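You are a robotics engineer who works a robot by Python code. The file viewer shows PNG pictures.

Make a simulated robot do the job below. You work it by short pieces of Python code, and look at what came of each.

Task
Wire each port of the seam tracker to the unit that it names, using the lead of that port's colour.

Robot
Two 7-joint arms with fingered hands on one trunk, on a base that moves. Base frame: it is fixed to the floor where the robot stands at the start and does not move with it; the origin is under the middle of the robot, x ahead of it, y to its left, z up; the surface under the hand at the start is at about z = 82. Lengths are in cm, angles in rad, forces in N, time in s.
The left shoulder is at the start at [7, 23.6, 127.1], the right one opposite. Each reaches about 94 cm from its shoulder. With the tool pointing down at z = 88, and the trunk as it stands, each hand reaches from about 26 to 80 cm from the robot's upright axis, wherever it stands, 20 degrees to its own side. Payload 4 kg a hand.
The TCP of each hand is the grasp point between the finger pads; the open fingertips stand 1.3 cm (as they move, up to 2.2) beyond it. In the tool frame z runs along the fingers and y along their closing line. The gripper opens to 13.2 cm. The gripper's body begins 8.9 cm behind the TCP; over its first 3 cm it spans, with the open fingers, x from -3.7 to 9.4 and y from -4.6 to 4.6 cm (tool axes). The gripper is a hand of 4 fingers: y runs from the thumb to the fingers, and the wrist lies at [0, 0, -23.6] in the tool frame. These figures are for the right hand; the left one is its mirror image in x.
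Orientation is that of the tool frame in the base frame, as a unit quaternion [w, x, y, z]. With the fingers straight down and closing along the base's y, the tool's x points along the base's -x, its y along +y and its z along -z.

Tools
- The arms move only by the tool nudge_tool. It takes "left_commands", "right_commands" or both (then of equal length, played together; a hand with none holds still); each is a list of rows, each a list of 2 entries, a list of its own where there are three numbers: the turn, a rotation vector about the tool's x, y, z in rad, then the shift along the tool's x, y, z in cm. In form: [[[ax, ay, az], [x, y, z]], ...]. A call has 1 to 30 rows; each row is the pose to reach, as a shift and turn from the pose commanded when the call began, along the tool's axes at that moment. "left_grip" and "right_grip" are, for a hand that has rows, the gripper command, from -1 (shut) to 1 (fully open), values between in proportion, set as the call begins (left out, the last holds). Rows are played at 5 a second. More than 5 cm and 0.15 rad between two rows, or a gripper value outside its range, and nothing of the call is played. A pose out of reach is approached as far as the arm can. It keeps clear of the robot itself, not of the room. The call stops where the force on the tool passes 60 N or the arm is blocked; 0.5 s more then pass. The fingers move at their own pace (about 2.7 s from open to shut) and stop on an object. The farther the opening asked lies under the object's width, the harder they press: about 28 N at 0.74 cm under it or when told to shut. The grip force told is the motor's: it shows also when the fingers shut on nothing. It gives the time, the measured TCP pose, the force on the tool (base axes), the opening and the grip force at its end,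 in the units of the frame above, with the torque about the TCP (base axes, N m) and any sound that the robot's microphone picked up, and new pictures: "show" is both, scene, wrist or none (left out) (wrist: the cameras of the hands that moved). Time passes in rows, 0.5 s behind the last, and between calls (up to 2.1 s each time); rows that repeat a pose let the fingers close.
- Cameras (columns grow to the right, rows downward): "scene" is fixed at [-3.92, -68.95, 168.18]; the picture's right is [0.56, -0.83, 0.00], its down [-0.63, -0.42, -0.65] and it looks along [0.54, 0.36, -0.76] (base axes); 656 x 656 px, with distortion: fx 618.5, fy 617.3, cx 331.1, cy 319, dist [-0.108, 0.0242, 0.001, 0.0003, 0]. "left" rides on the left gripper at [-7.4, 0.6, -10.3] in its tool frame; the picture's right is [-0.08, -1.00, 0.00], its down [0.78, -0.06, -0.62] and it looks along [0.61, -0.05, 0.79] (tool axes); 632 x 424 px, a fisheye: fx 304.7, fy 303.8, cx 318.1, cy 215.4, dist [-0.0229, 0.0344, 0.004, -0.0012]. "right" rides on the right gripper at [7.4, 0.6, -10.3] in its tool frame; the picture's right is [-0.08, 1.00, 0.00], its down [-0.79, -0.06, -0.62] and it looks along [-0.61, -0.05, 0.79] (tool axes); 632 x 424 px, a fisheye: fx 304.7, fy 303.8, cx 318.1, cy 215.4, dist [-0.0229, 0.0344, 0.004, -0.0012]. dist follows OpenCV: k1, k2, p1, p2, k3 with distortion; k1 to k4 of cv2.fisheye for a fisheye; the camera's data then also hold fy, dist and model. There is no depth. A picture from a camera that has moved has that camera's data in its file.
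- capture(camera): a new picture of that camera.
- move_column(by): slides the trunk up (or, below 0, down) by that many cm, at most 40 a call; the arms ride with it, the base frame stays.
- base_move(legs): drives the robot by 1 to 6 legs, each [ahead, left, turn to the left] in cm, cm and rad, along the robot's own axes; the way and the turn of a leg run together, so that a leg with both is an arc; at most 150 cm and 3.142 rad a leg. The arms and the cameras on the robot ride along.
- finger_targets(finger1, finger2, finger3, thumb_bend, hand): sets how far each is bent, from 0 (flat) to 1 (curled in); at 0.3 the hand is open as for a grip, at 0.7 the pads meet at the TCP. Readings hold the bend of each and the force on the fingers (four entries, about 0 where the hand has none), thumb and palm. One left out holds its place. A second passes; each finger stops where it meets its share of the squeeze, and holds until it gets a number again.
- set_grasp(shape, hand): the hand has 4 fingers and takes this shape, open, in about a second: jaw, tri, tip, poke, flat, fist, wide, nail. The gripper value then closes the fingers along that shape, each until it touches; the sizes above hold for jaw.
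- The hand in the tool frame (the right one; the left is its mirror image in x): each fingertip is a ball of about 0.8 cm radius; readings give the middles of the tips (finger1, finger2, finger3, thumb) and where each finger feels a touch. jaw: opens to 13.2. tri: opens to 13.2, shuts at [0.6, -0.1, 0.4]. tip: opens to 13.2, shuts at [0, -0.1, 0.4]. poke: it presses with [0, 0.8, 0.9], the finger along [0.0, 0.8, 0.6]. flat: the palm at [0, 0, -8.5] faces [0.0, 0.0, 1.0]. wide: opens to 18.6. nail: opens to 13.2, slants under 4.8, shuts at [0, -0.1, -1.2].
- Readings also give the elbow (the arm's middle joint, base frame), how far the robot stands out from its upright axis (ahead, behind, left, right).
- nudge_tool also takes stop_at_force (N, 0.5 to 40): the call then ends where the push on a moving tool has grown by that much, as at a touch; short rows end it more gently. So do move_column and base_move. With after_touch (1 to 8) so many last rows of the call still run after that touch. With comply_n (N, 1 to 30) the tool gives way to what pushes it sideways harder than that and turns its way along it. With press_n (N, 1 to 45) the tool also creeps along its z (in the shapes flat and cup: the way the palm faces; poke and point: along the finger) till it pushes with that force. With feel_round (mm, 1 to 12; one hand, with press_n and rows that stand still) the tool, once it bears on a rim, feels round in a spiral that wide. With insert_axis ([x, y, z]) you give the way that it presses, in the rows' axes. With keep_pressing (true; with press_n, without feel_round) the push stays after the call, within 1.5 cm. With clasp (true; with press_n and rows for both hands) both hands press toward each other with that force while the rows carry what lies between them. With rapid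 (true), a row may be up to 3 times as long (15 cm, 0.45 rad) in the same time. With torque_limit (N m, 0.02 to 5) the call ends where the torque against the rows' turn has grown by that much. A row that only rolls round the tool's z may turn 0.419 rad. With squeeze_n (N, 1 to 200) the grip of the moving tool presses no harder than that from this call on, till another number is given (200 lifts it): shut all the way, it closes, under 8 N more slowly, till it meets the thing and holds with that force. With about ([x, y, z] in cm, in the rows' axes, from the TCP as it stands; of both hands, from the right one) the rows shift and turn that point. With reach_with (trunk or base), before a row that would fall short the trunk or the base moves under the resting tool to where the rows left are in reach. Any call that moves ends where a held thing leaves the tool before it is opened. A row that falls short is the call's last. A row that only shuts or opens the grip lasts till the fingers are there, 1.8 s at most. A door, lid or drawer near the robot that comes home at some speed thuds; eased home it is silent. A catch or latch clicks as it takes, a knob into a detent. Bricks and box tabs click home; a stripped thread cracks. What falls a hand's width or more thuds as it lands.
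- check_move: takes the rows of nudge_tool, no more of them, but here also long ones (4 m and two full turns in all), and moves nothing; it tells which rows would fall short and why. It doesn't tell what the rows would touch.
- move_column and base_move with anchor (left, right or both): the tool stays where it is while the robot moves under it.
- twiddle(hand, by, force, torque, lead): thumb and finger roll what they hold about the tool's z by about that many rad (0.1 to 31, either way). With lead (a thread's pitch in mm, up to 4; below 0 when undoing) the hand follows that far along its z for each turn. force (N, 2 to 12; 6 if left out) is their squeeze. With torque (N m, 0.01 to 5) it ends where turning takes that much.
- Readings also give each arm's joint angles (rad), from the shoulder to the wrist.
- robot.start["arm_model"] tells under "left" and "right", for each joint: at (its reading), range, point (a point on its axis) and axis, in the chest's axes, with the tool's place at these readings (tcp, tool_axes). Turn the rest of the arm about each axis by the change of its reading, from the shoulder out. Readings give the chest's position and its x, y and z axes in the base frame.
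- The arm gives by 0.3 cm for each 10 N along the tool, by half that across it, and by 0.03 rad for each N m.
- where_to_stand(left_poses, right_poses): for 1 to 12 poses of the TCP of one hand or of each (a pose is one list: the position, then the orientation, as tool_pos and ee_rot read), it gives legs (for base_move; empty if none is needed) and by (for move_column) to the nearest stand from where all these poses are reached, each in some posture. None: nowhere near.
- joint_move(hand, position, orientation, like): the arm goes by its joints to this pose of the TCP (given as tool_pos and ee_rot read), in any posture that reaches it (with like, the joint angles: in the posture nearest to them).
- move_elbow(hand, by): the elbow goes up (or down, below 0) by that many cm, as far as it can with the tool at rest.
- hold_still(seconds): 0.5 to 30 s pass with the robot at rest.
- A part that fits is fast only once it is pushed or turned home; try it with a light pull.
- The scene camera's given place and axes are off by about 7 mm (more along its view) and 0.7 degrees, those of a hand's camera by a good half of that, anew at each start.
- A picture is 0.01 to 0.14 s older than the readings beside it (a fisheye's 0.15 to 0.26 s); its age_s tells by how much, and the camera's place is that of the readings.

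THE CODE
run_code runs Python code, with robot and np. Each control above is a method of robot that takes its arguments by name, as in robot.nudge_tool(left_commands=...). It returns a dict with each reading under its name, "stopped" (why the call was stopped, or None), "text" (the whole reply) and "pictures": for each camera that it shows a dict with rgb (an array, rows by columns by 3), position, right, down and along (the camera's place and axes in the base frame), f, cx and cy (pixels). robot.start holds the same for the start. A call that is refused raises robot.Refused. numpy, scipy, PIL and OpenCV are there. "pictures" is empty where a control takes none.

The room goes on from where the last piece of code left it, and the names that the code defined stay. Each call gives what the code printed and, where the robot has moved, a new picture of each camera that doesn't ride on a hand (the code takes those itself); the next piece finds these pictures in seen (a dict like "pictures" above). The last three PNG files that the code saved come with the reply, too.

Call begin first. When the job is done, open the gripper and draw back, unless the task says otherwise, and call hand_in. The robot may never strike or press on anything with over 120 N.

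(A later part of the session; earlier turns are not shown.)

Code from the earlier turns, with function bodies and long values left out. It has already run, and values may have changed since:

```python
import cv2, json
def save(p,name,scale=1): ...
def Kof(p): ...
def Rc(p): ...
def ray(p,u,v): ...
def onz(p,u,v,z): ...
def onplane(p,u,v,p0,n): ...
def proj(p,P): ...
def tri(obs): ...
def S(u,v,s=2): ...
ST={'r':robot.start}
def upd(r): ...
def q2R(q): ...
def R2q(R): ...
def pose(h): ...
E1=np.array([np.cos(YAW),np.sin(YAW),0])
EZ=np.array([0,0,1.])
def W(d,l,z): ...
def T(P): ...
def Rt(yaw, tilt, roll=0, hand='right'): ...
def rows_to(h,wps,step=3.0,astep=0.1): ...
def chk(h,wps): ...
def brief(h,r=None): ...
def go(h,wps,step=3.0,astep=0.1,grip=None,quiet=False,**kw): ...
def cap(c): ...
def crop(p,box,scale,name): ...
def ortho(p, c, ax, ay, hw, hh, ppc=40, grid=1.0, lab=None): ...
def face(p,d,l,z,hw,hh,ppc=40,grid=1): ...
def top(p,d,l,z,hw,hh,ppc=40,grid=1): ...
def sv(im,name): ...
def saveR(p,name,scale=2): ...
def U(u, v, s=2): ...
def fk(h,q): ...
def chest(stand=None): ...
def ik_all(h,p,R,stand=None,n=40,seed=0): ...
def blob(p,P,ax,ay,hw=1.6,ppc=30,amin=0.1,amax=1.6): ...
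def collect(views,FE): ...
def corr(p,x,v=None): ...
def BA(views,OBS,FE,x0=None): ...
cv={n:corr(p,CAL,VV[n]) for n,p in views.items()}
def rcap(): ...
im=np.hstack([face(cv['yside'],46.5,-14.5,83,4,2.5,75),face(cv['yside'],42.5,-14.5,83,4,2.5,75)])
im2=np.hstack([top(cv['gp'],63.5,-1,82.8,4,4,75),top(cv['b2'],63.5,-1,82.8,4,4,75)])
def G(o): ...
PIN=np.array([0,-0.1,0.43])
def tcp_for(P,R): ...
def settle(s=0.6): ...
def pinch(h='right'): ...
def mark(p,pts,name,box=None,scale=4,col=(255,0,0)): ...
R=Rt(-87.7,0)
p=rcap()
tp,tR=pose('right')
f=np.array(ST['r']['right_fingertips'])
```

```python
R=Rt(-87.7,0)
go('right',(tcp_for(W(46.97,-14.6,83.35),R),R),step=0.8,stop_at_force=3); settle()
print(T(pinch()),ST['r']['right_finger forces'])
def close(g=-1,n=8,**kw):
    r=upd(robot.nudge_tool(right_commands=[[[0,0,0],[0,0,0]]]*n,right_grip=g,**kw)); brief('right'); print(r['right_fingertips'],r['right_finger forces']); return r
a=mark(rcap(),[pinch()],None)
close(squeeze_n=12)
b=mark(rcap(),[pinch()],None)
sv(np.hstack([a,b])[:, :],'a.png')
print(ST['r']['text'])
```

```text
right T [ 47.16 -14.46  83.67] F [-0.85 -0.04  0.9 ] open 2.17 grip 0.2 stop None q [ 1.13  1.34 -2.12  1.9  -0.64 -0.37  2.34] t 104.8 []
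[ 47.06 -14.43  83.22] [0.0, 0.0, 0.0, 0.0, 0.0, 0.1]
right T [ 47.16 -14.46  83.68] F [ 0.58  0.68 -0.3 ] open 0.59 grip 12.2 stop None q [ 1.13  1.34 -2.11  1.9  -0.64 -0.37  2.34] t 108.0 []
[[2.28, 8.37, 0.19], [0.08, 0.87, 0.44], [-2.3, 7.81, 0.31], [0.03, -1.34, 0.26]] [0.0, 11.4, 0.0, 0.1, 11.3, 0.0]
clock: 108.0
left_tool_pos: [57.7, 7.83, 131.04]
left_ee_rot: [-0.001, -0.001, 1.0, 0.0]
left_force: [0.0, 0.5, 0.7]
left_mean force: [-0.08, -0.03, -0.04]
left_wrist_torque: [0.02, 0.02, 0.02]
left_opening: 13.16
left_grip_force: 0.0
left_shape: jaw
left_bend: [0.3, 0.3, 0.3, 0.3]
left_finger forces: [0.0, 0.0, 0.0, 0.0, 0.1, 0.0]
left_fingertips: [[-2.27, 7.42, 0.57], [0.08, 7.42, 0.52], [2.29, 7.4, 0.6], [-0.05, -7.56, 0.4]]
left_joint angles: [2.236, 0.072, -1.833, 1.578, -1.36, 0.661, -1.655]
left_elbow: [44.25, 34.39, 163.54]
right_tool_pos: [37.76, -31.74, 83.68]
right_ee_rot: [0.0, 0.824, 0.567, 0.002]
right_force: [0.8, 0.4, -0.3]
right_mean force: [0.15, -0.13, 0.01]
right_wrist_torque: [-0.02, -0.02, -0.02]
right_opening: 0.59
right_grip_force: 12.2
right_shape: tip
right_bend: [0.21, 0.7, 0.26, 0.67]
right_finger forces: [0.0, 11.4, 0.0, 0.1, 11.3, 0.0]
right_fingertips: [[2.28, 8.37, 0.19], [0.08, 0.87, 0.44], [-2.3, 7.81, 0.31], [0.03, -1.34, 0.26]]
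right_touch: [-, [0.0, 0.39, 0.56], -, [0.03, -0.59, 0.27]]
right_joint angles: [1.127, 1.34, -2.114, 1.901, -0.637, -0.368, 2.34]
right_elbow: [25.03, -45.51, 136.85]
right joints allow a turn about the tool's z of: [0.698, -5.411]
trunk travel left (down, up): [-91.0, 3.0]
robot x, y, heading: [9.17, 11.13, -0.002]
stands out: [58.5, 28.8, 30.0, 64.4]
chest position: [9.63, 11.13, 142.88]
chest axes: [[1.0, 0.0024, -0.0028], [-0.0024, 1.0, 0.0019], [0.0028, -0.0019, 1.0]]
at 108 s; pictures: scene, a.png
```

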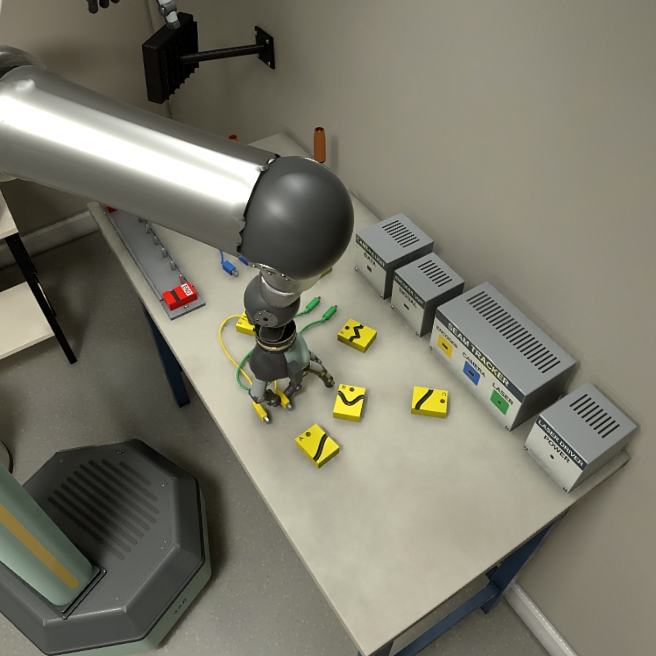

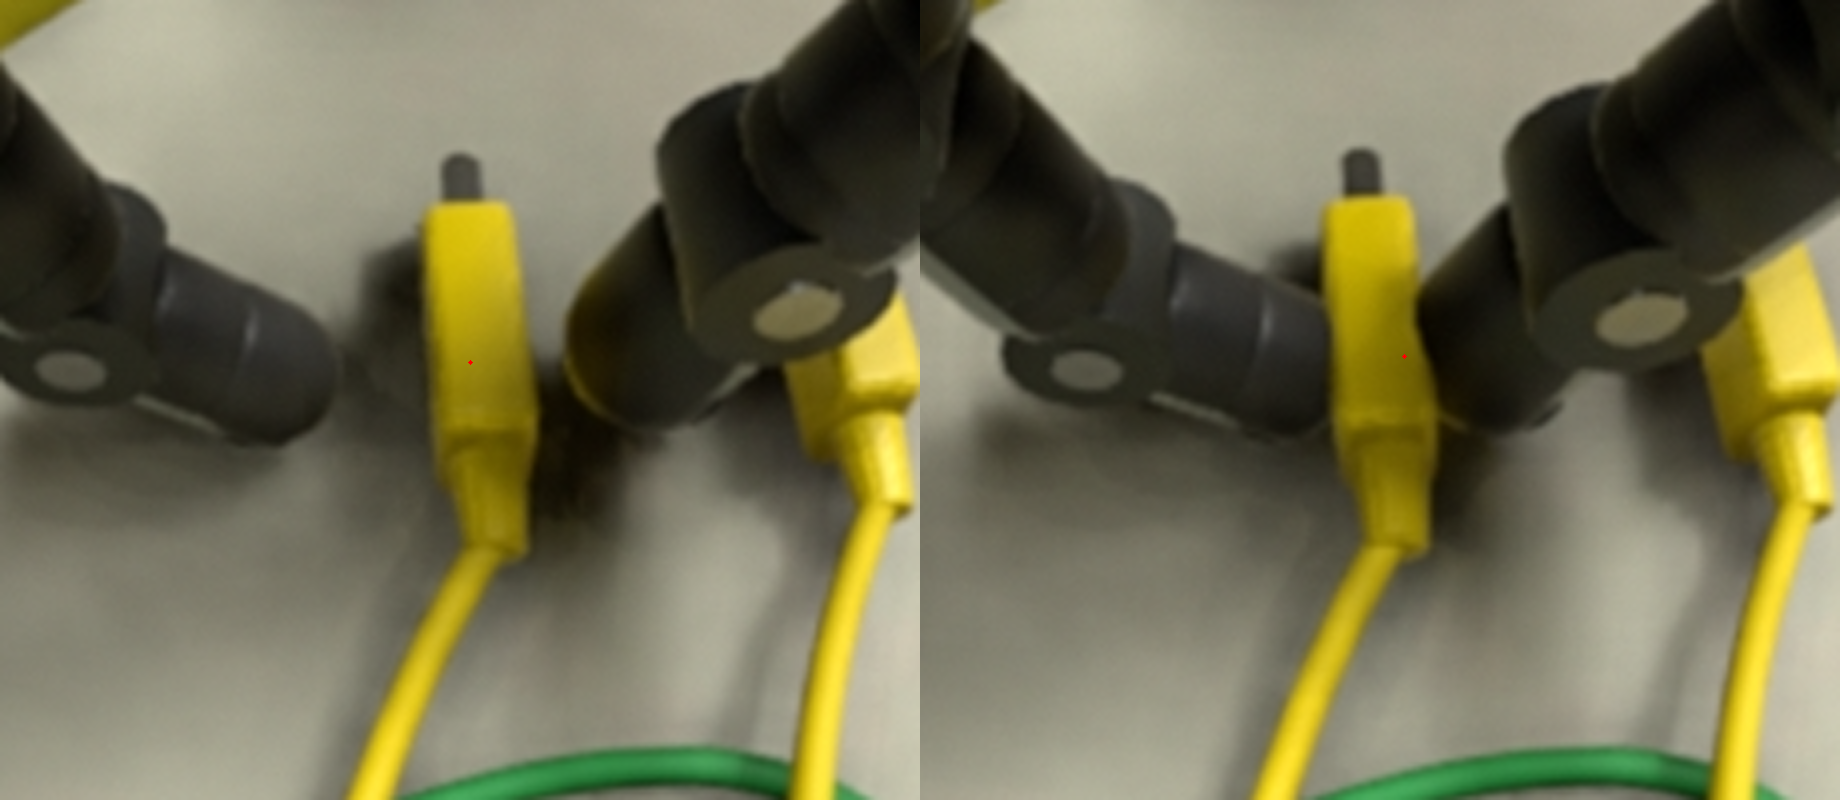

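```python
go('right',(pose('right')[0]+EZ*2.0,None),step=0.7); settle(1.0); print(ST['r']['right_fingertips'],ST['r']['right_bend'])
r=upd(robot.finger_targets(finger1=0,finger3=0,hand='right')); r=settle(1.0)
print(r['right_fingertips'],r['right_bend'],r['right_finger forces'],r['right_shape'],r['right_grip_force'])
b=mark(rcap(),[pinch()],'a.png',box=(120,100,500,380),scale=3)
```

```text
right T [ 46.97 -14.53  85.72] F [0.84 0.57 0.3 ] open 0.59 grip 12.1 stop None q [ 1.16  1.4  -2.09  1.96 -0.7  -0.38  2.35] t 109.1 []
[[2.28, 8.2, 0.21], [0.08, 0.87, 0.44], [-2.28, 7.71, 0.29], [0.03, -1.34, 0.26]] [0.22, 0.7, 0.27, 0.67]
[[2.27, 10.1, -1.11], [0.08, 0.87, 0.44], [-2.28, 9.72, -0.75], [0.03, -1.34, 0.26]] [0.03, 0.7, 0.08, 0.67] [0.0, 11.4, 0.1, 0.0, 11.4, 0.0] fingers 11.4
at 112 s; pictures: scene, a.png
```

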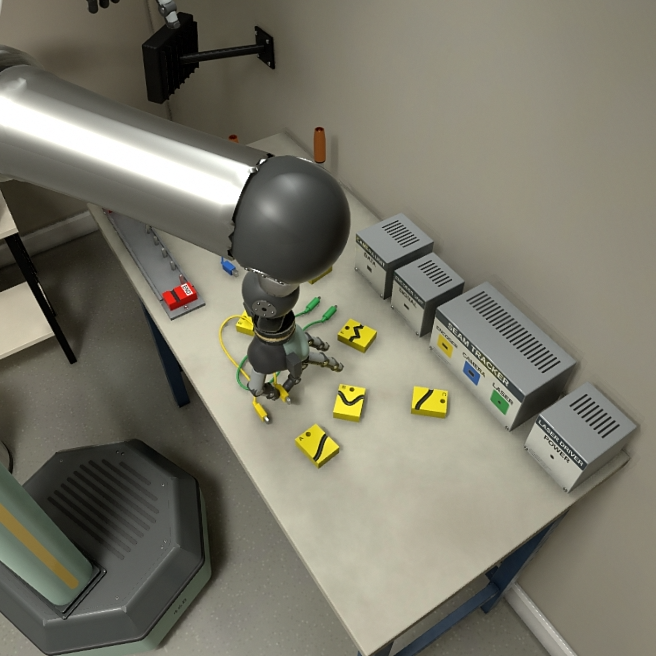

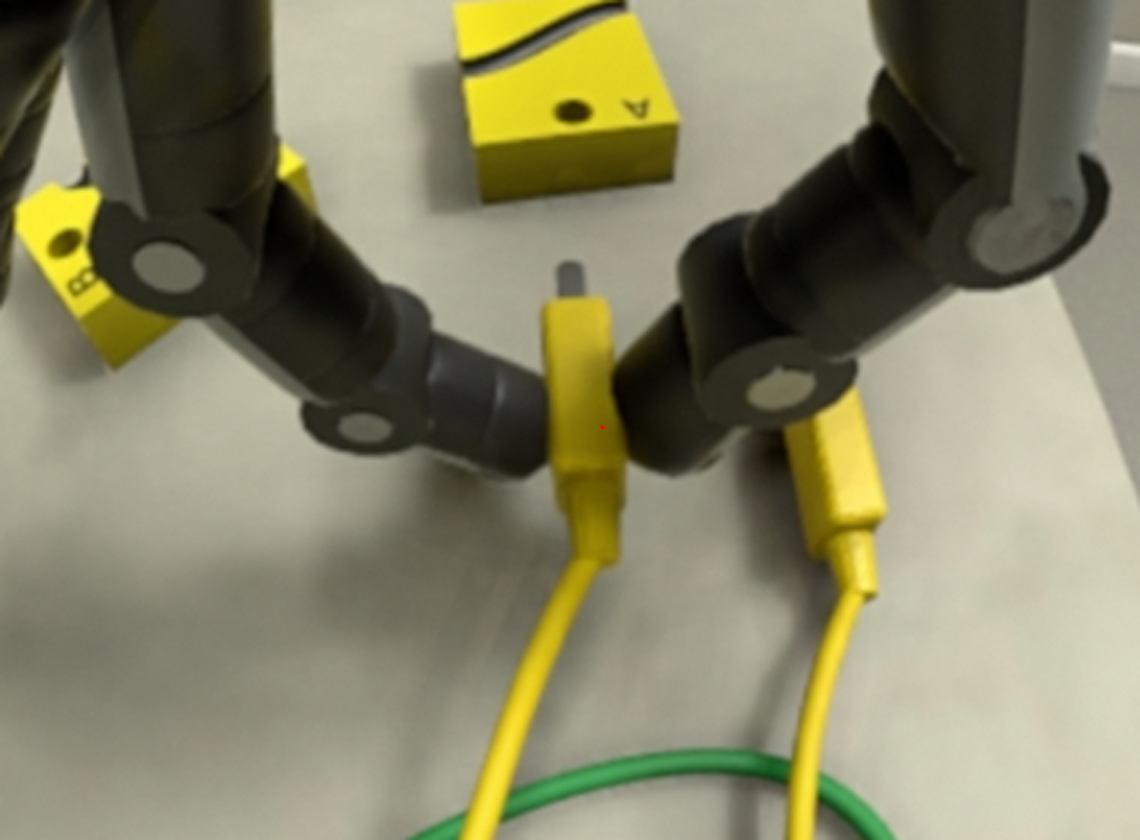

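```python
R1=Rt(-35,0); R2=Rt(-35,0,48)
print(chk('right',[(tcp_for(W(50,-13,88.5),Rt(-70,0)),Rt(-70,0)),(tcp_for(W(54,-12,88),R1),R1),(tcp_for(W(54,-12,87),R2),R2),(tcp_for(W(54,-12,83.8),R2),R2)]))
go('right',[(tcp_for(W(48,-14,88.5),Rt(-85,0)),Rt(-85,0)),(tcp_for(W(54,-12,88),R1),R1)],step=1.2,astep=0.06); settle()
saveR(rcap(),'a.png')
```

```text
every row is in reach
right fingertips at the last pose, as now bent (base frame): [[48.7, -27.1, 92.4], [45.7, -31.6, 84.5], [51.1, -31.0, 91.9], [44.3, -32.5, 83.0]]
right T [ 54.2  -11.81  88.32] F [ 0.07  0.35 -0.1 ] open 10.22 grip 11.7 stop None q [ 1.25  1.29 -2.    1.83 -0.87 -0.26  1.48] t 116.3 []
at 117 s; pictures: scene, a.png
```

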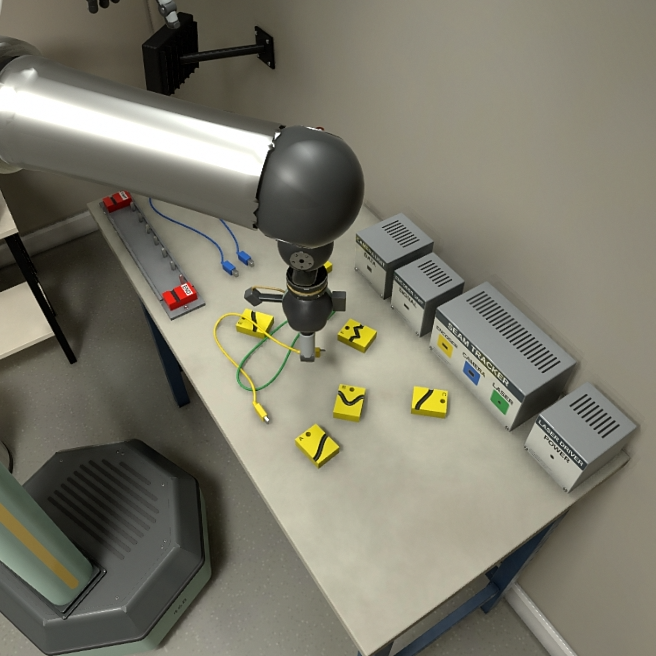

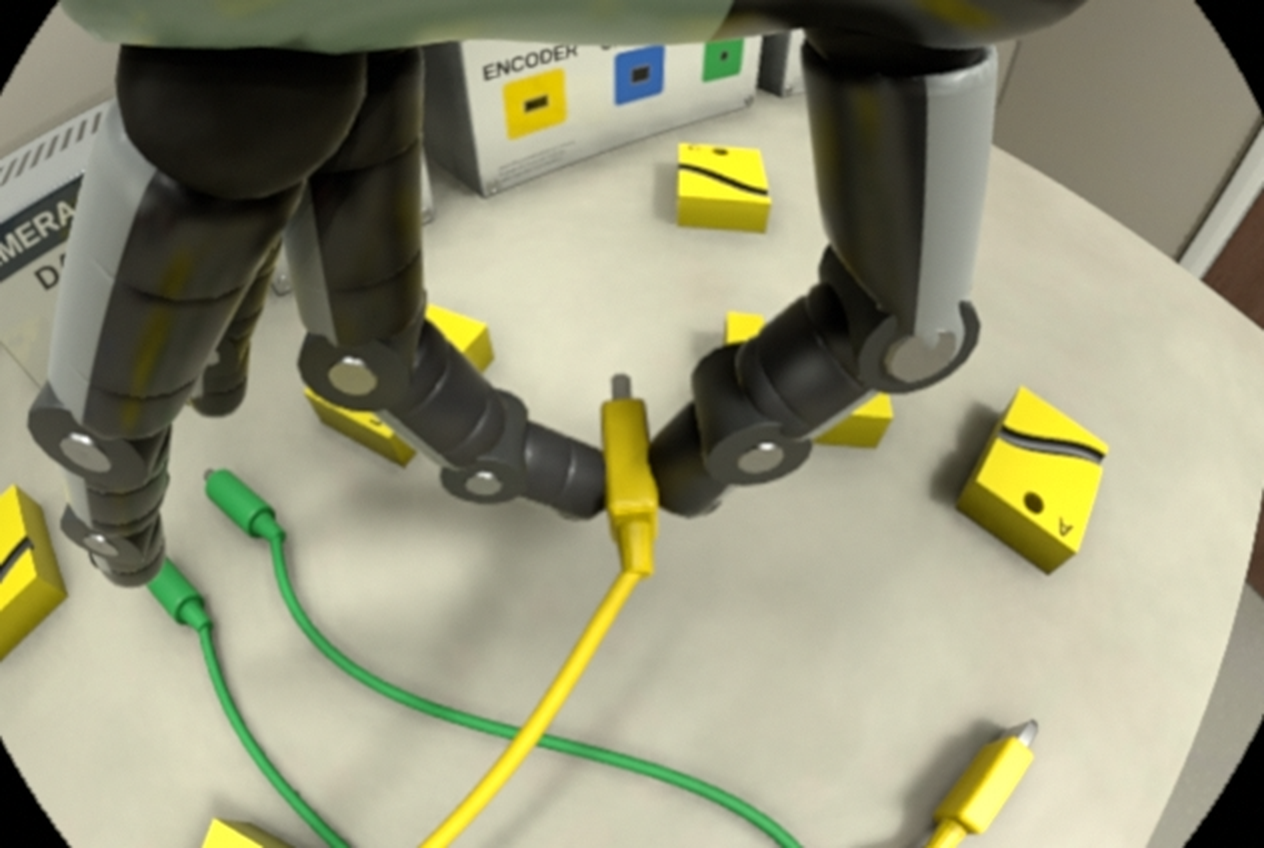

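```python
R2=Rt(-35,0,50)
go('right',(tcp_for(W(54,-12,86.5),R2),R2),step=1.2,astep=0.07); settle()
a=mark(rcap(),[],None,box=(60,60,572,400),scale=2)
go('right',(tcp_for(W(54,-12,83.6),R2),R2),step=0.4,stop_at_force=2); settle()
print(T(pinch()),ST['r']['right_finger forces'],ST['r'].get('right_touch'))
b=mark(rcap(),[],None,box=(60,60,572,400),scale=2)
sv(np.vstack([a,b]),'a.png')
```

```text
right T [ 53.73 -12.35  87.07] F [-0.26  0.11 -0.4 ] open 10.22 grip 11.7 stop None q [ 0.73  1.41 -2.18  1.64  0.66  0.2   1.13] t 119.9 []
right T [ 53.87 -12.26  84.06] F [-0.49 -0.64 -0.1 ] open 10.22 grip 11.6 stop stopped in row 8 (right hand): the force on the tool changed by as much as was asked; the commanded pose now lies on the row's line, as far along as the tool got q [ 0.6   1.32 -2.09  1.53  0.71  0.2   1.17] t 123.2 []
[ 54.13 -12.01  83.8 ] [0.0, 11.5, 0.0, 0.0, 11.7, 0.0] [None, [0.05, 0.48, 0.55], None, [0.0, -0.46, 0.33]]
at 124 s; pictures: scene, a.png
```

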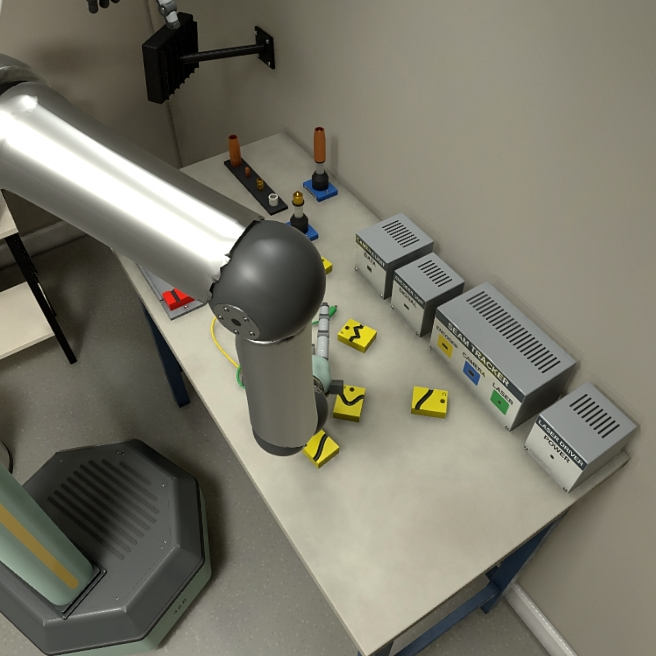

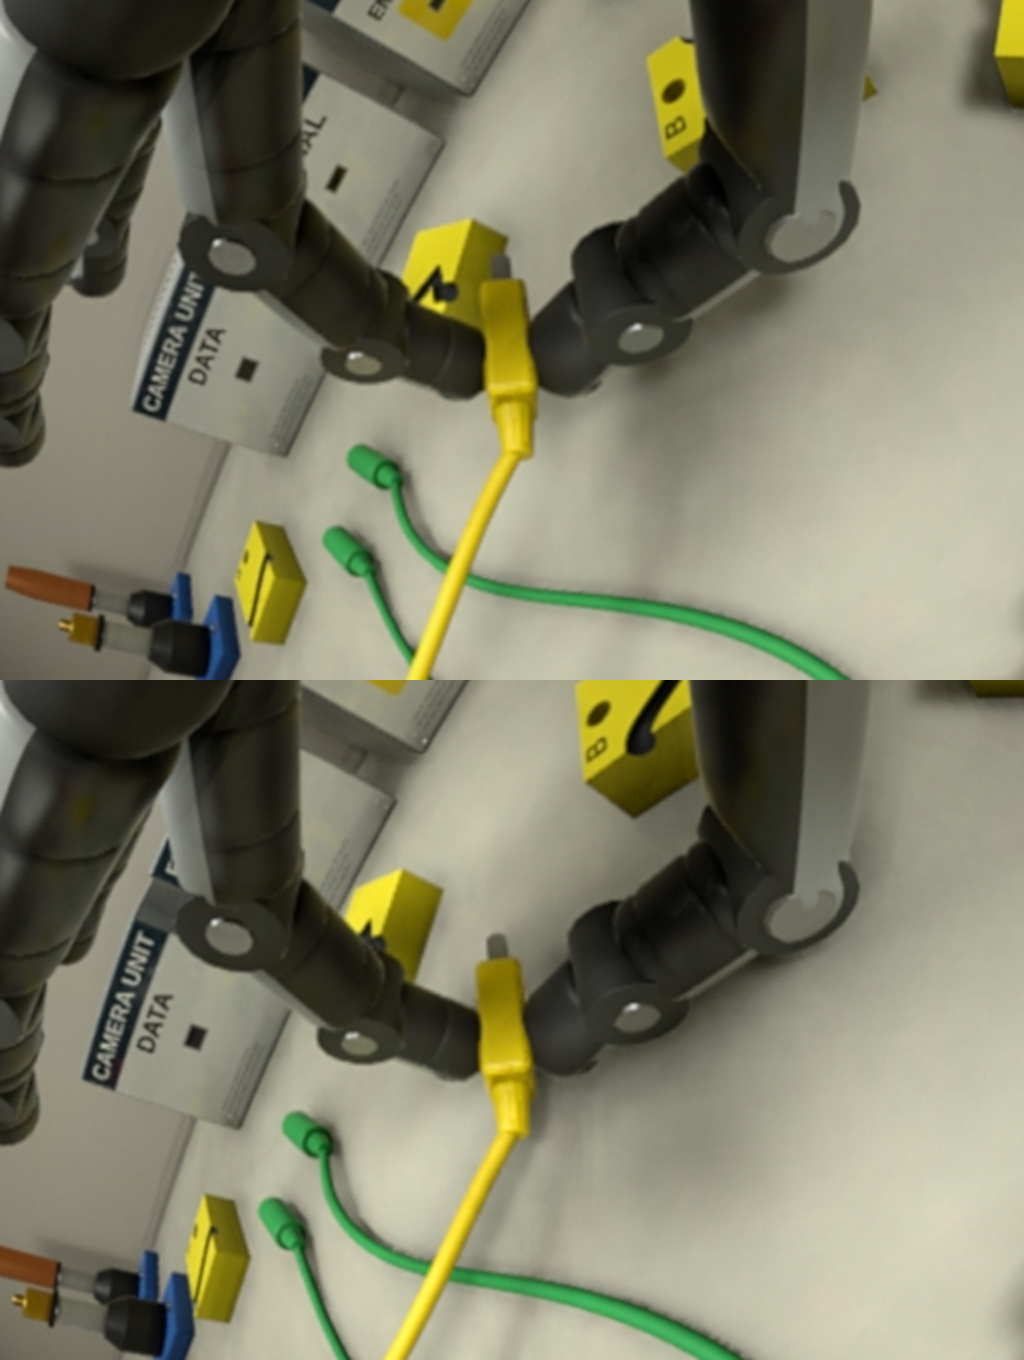

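```python
go('right',(pose('right')[0]+EZ*0.15,None),step=0.4)
r=upd(robot.finger_targets(finger2=0.6,hand='right')); settle(0.6); print(ST['r']['right_fingertips'],ST['r']['right_finger forces'])
a=mark(rcap(),[],None,box=(160,140,472,340),scale=3)
side=Rt(-35,0)[:,1]
go('right',(pose('right')[0]-side*1.3+EZ*0.1,None),step=0.3); settle()
b=mark(rcap(),[],None,box=(160,140,472,340),scale=3)
sv(np.vstack([a,b]),'a.png')
```

```text
right T [ 53.93 -12.29  84.23] F [ 0.25 -0.33  0.3 ] open 10.25 grip 11.8 stop None q [ 0.6   1.33 -2.09  1.54  0.7   0.2   1.17] t 124.6 []
[[2.31, 10.15, -1.21], [0.02, 2.38, 0.43], [-2.28, 10.45, -1.32], [0.0, -1.2, 0.34]] [0.0, 0.0, 0.1, 0.0, 0.0, 0.0]
right T [ 52.99 -13.25  84.44] F [-0.44 -0.51 -0.1 ] open 10.2 grip 0.0 stop None q [ 0.58  1.34 -2.1   1.54  0.73  0.21  1.17] t 127.7 []
at 128 s; pictures: scene, a.png
```

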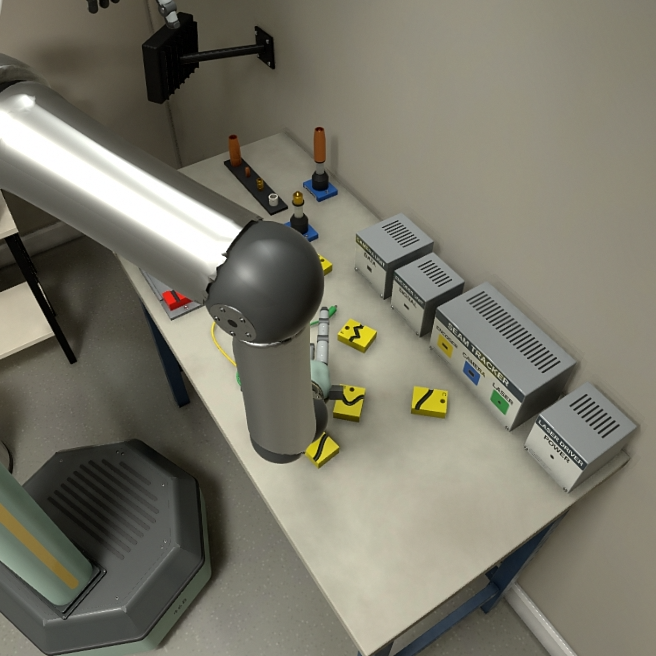

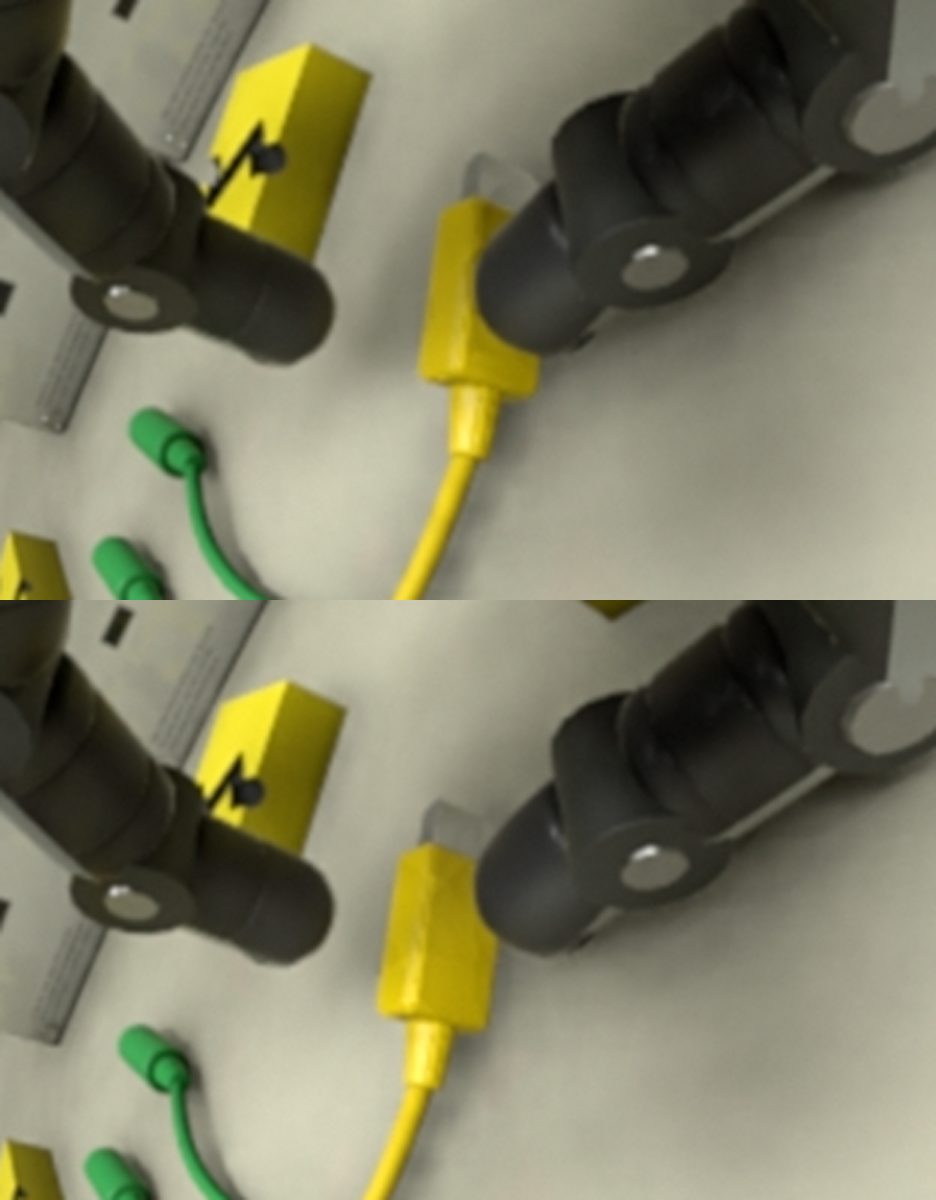

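```python
go('right',[(pose('right')[0]+EZ*3.5-side*0.5,None),(tcp_for(W(54,-12,88),Rt(-35,0)),Rt(-35,0))],step=1.2,astep=0.08); settle()
p=rcap(); saveR(p,'a.png'); sv(top(p,54,-11,83.8,5,5,75),'b.png')
```

```text
right T [ 54.16 -11.92  88.36] F [ 0.59  0.14 -0.4 ] open 10.2 grip 0.0 stop None q [ 1.08  1.32 -1.79  1.84 -0.92 -0.29  1.45] t 131.7 []
at 132 s; pictures: scene, a.png, b.png
```

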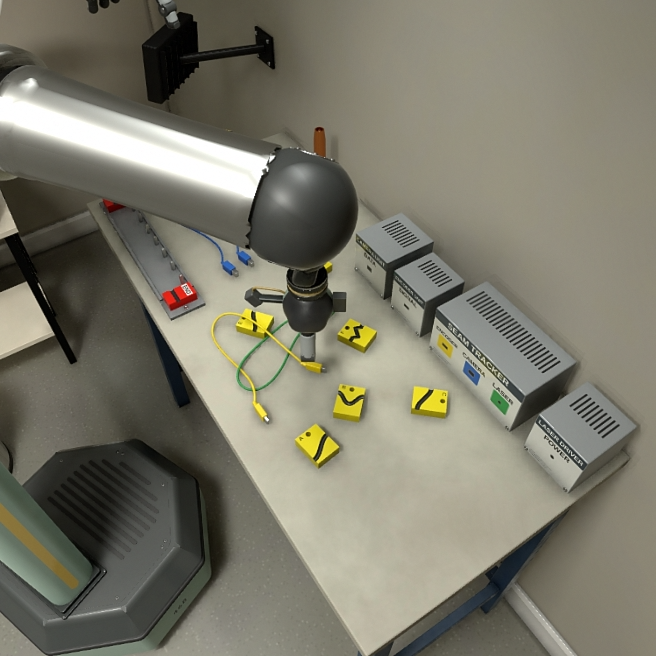

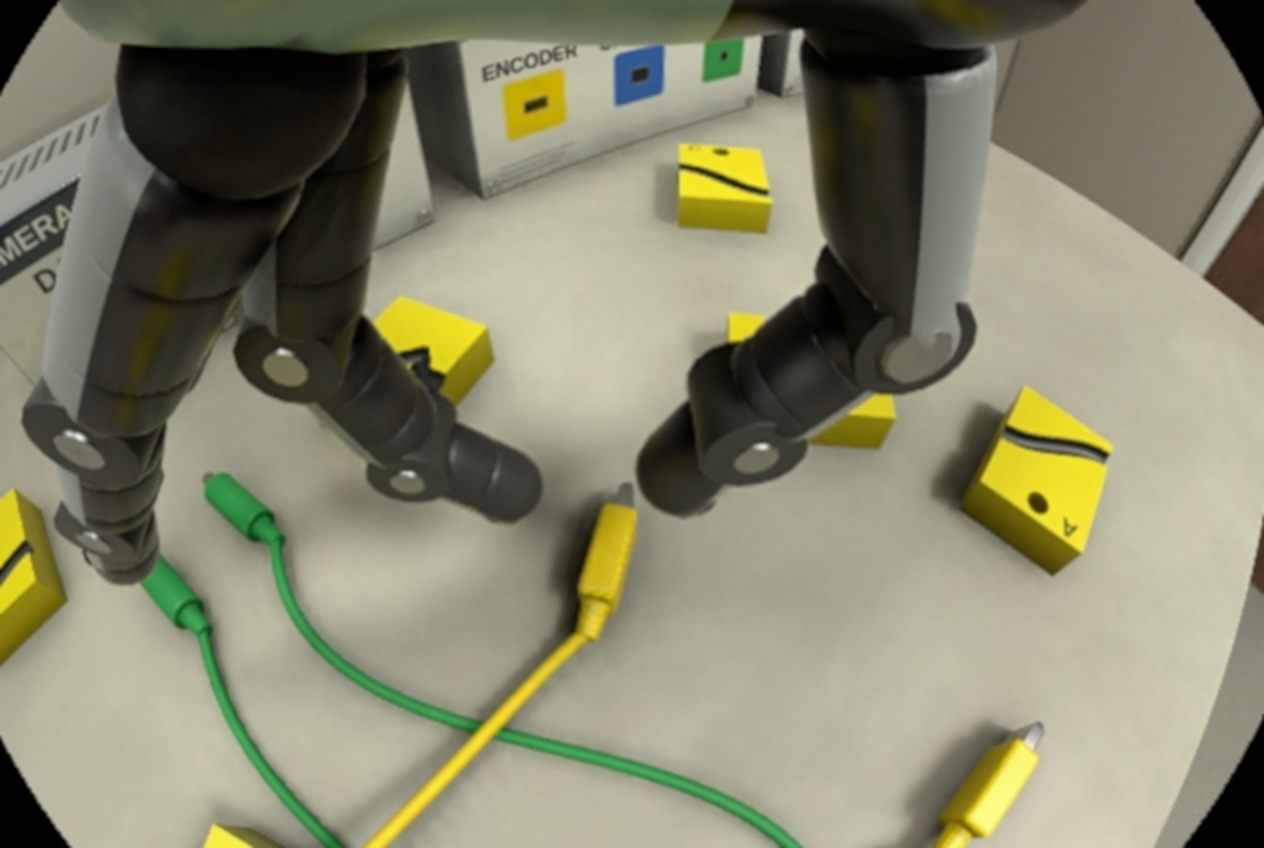

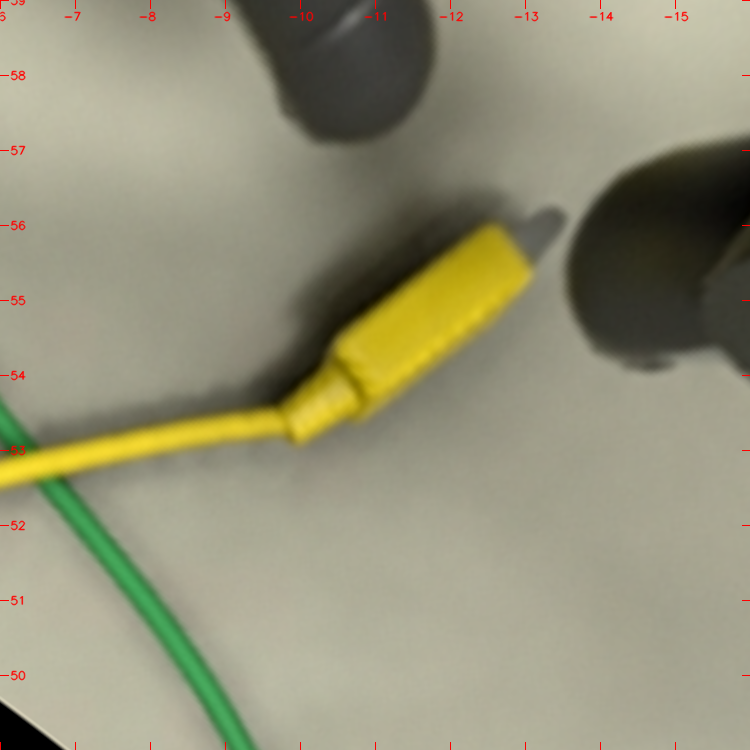

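```python
r=upd(robot.set_grasp(shape='tip',hand='right'))
R=Rt(-52,0); C=W(54.85,-11.75,84.0); side=R[:,1]
go('right',(None,R),grip=G(5.0)); settle(1.5)
f2=np.array(ST['r']['right_fingertips'][1]); print(ST['r']['right_fingertips'])
go('right',[(C+side*1.7+EZ*2.5-R@f2,R)],step=1.0)
go('right',[(C+side*1.7-R@f2,R)],step=0.6,stop_at_force=3); settle()
ims=[mark(rcap(),[],None,box=(160,160,432,340),scale=2.5)]
for k in range(3):
    go('right',(pose('right')[0]-side*0.85,None),step=0.25,stop_at_force=5); settle(0.5)
    ims.append(mark(rcap(),[],None,box=(160,160,432,340),scale=2.5))
sv(np.vstack([np.hstack(ims[:2]),np.hstack(ims[2:])]),'a.png')
```

```text
right T [ 54.51 -11.95  88.31] F [-0.08  0.18 -0.8 ] open 4.9 grip 0.0 stop None q [ 1.05  1.31 -1.76  1.83 -0.92 -0.29  1.74] t 134.4 []
[[2.31, 10.15, -1.21], [0.06, 3.4, 0.5], [-2.29, 10.25, -1.17], [0.02, -3.46, 0.26]]
right T [ 53.11 -12.96  87.09] F [ 0.46  0.2  -0.6 ] open 5.12 grip 0.1 stop None q [ 1.02  1.32 -1.77  1.83 -0.87 -0.3   1.72] t 137.4 []
right T [ 53.5  -12.64  84.5 ] F [-0.16 -0.39  0.3 ] open 5.12 grip 0.0 stop None q [ 0.97  1.27 -1.78  1.75 -0.82 -0.29  1.69] t 138.9 []
right T [ 52.93 -13.18  84.61] F [-0.38 -0.38  0.1 ] open 5.12 grip 0.0 stop None q [ 0.96  1.29 -1.78  1.77 -0.8  -0.3   1.68] t 140.6 []
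right T [ 52.26 -13.79  84.27] F [0.76 0.76 0.  ] open 5.09 grip 0.0 stop None q [ 0.95  1.31 -1.78  1.78 -0.79 -0.3   1.68] t 142.3 []
right T [ 51.57 -14.32  84.41] F [-0.71  0.13 -1.4 ] open 5.09 grip 0.1 stop None q [ 0.94  1.32 -1.79  1.8  -0.77 -0.31  1.67] t 144.1 []
at 145 s; pictures: scene, a.png
```

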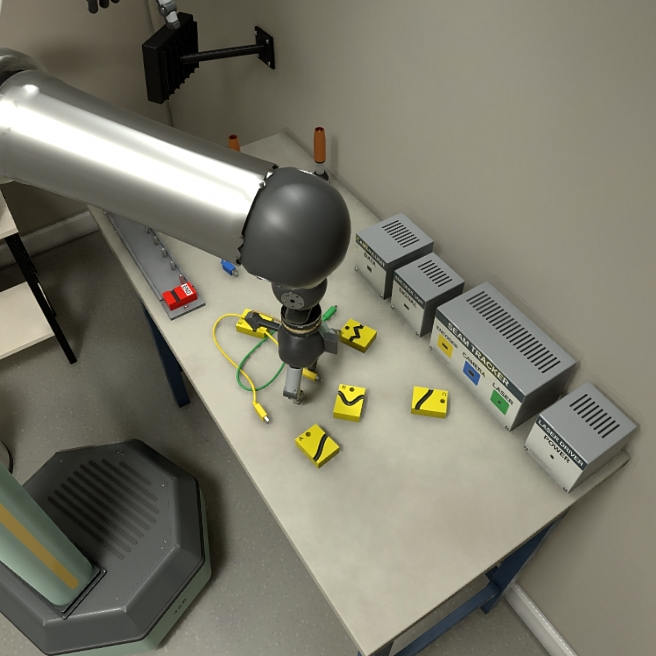

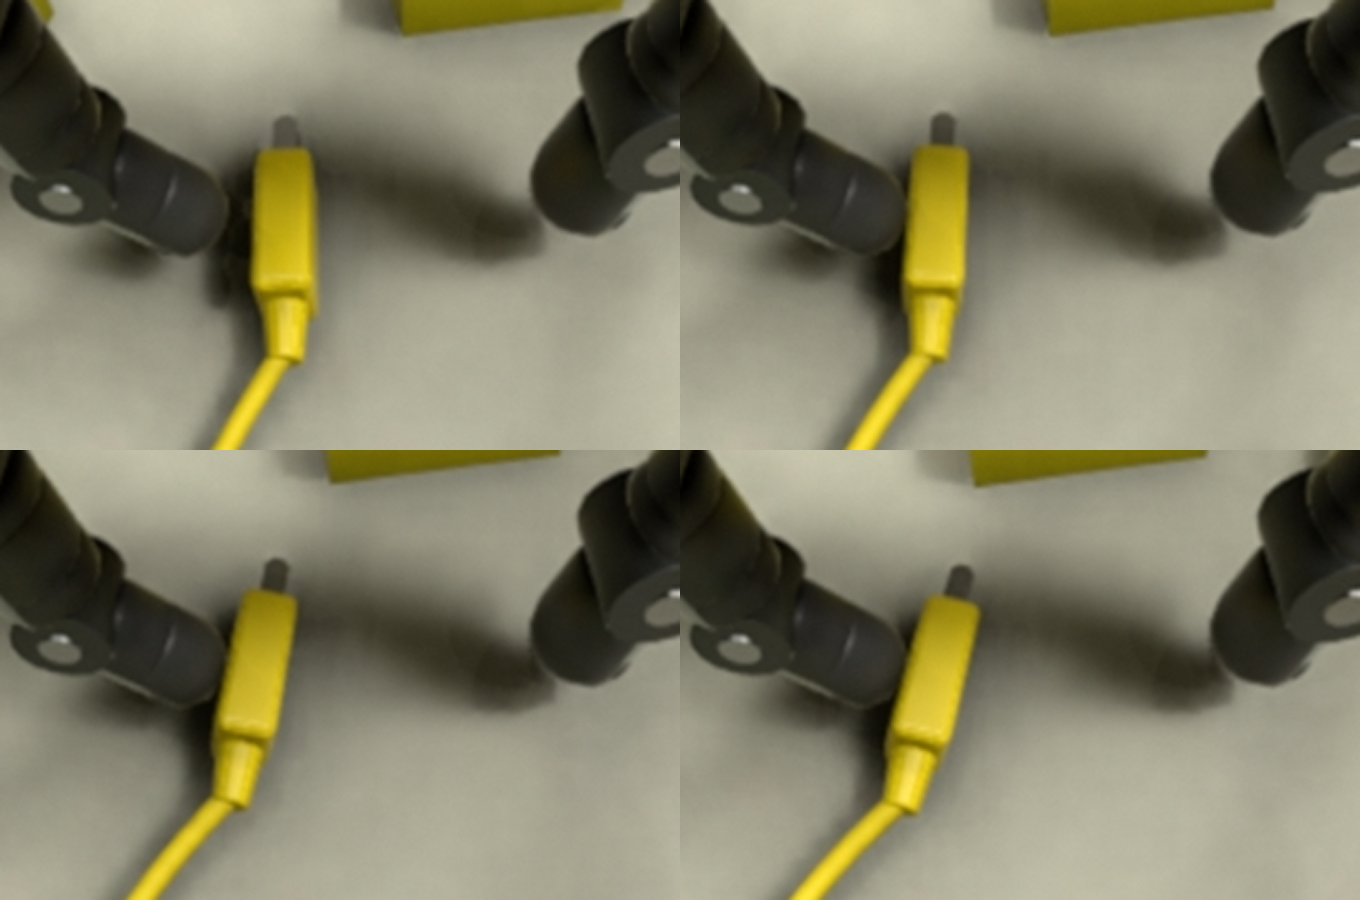

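```python
go('right',(pose('right')[0]+EZ*3.0+side*2.0,None),step=1.0); settle()
p=rcap(); sv(top(p,53.5,-12.5,83.75,4,4,90),'b.png')
```

```text
right T [ 53.17 -13.23  87.51] F [ 0.76 -0.    1.1 ] open 5.09 grip 0.1 stop None q [ 1.    1.34 -1.74  1.83 -0.88 -0.3   1.71] t 145.8 []
at 146 s; pictures: scene, b.png
```

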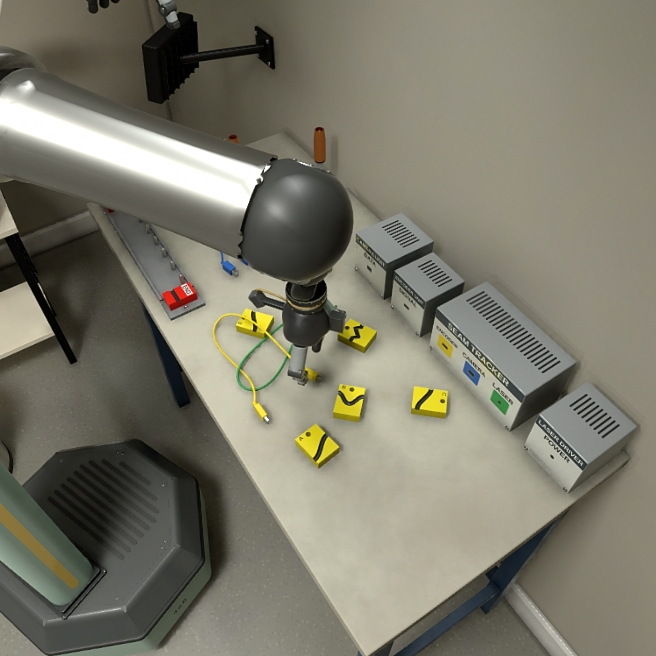

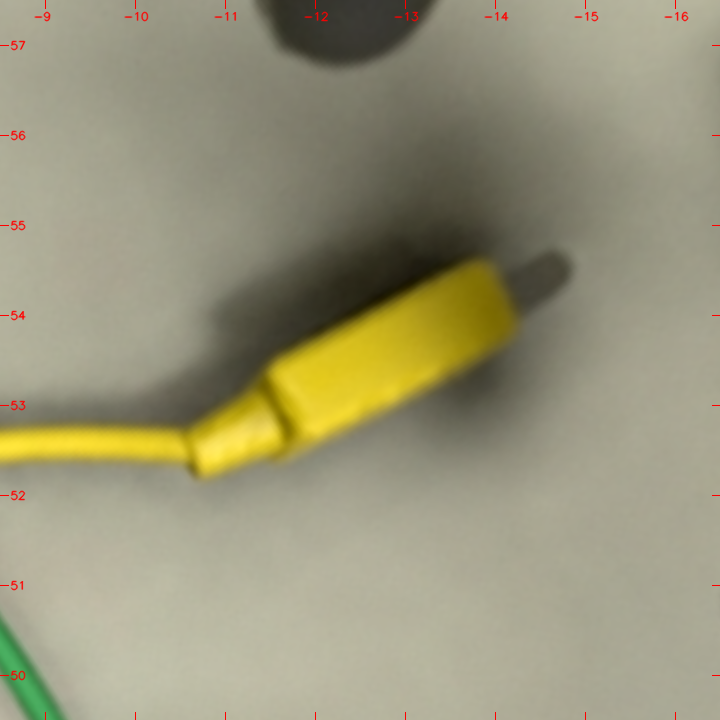

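```python
R=Rt(-62.7,0); C=W(53.65,-12.85,83.8+0.8); side=R[:,1]
go('right',[(C-side*0.3+EZ*1.0-R@f2,R)],step=1.0); settle()
err=C-side*0.3+EZ*1.0-R@f2-pose('right')[0]; print(T(err))
go('right',[(C-side*0.3-EZ*0.3-R@f2,R)],step=0.15,stop_at_force=1.5); settle()
print(ST['r']['right_finger forces'],ST['r'].get('right_touch'))
ims=[mark(rcap(),[],None,box=(160,160,432,340),scale=2.5)]
for k in range(3):
    r=upd(robot.nudge_tool(right_commands=[[[0,0,0],[0,-0.1*i,0]] for i in range(1,8)]+[[[0,0,0],[0,-0.7,0]]]*3,press_n=2)); brief('right'); print(r['right_finger forces'])
    ims.append(mark(rcap(),[],None,box=(160,160,432,340),scale=2.5))
sv(np.vstack([np.hstack(ims[:2]),np.hstack(ims[2:])]),'a.png')
```

```text
right T [ 50.44 -14.24  85.95] F [1.04 0.11 0.1 ] open 5.09 grip 0.1 stop None q [ 0.93  1.38 -1.75  1.87 -0.8  -0.33  1.87] t 147.6 []
[-0.06 -0.36  0.16]
right T [ 50.37 -14.65  85.05] F [-0.36 -0.69  1.4 ] open 5.02 grip 0.1 stop stopped in row 8 (right hand): the force on the tool changed by as much as was asked; the commanded pose now lies on the row's line, as far along as the tool got q [ 0.91  1.36 -1.76  1.85 -0.77 -0.34  1.86] t 150.3 []
[0.1, 1.0, 0.1, 0.0, 0.1, 0.0] [None, [-0.02, 3.27, 1.56], None, None]
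right T [ 49.6  -15.05  84.72] F [-0.26  0.11  0.6 ] open 5.08 grip 0.0 stop None q [ 0.89  1.37 -1.76  1.86 -0.75 -0.34  1.85] t 153.1 []
[0.1, 0.0, 0.0, 0.0, 0.0, 0.0]
right T [ 49.12 -15.39  84.21] F [-0.3  -0.56 -0.7 ] open 5.08 grip 0.1 stop None q [ 0.87  1.37 -1.77  1.85 -0.72 -0.35  1.84] t 155.3 []
[0.0, 0.0, 0.1, 0.1, 0.0, 0.0]
right T [ 48.47 -15.68  83.61] F [0.15 0.17 0.4 ] open 5.08 grip 0.0 stop None q [ 0.85  1.37 -1.78  1.85 -0.69 -0.35  1.83] t 157.8 []
[0.0, 0.0, 0.0, 0.0, 0.0, 0.1]
at 158 s; pictures: scene, a.png
```

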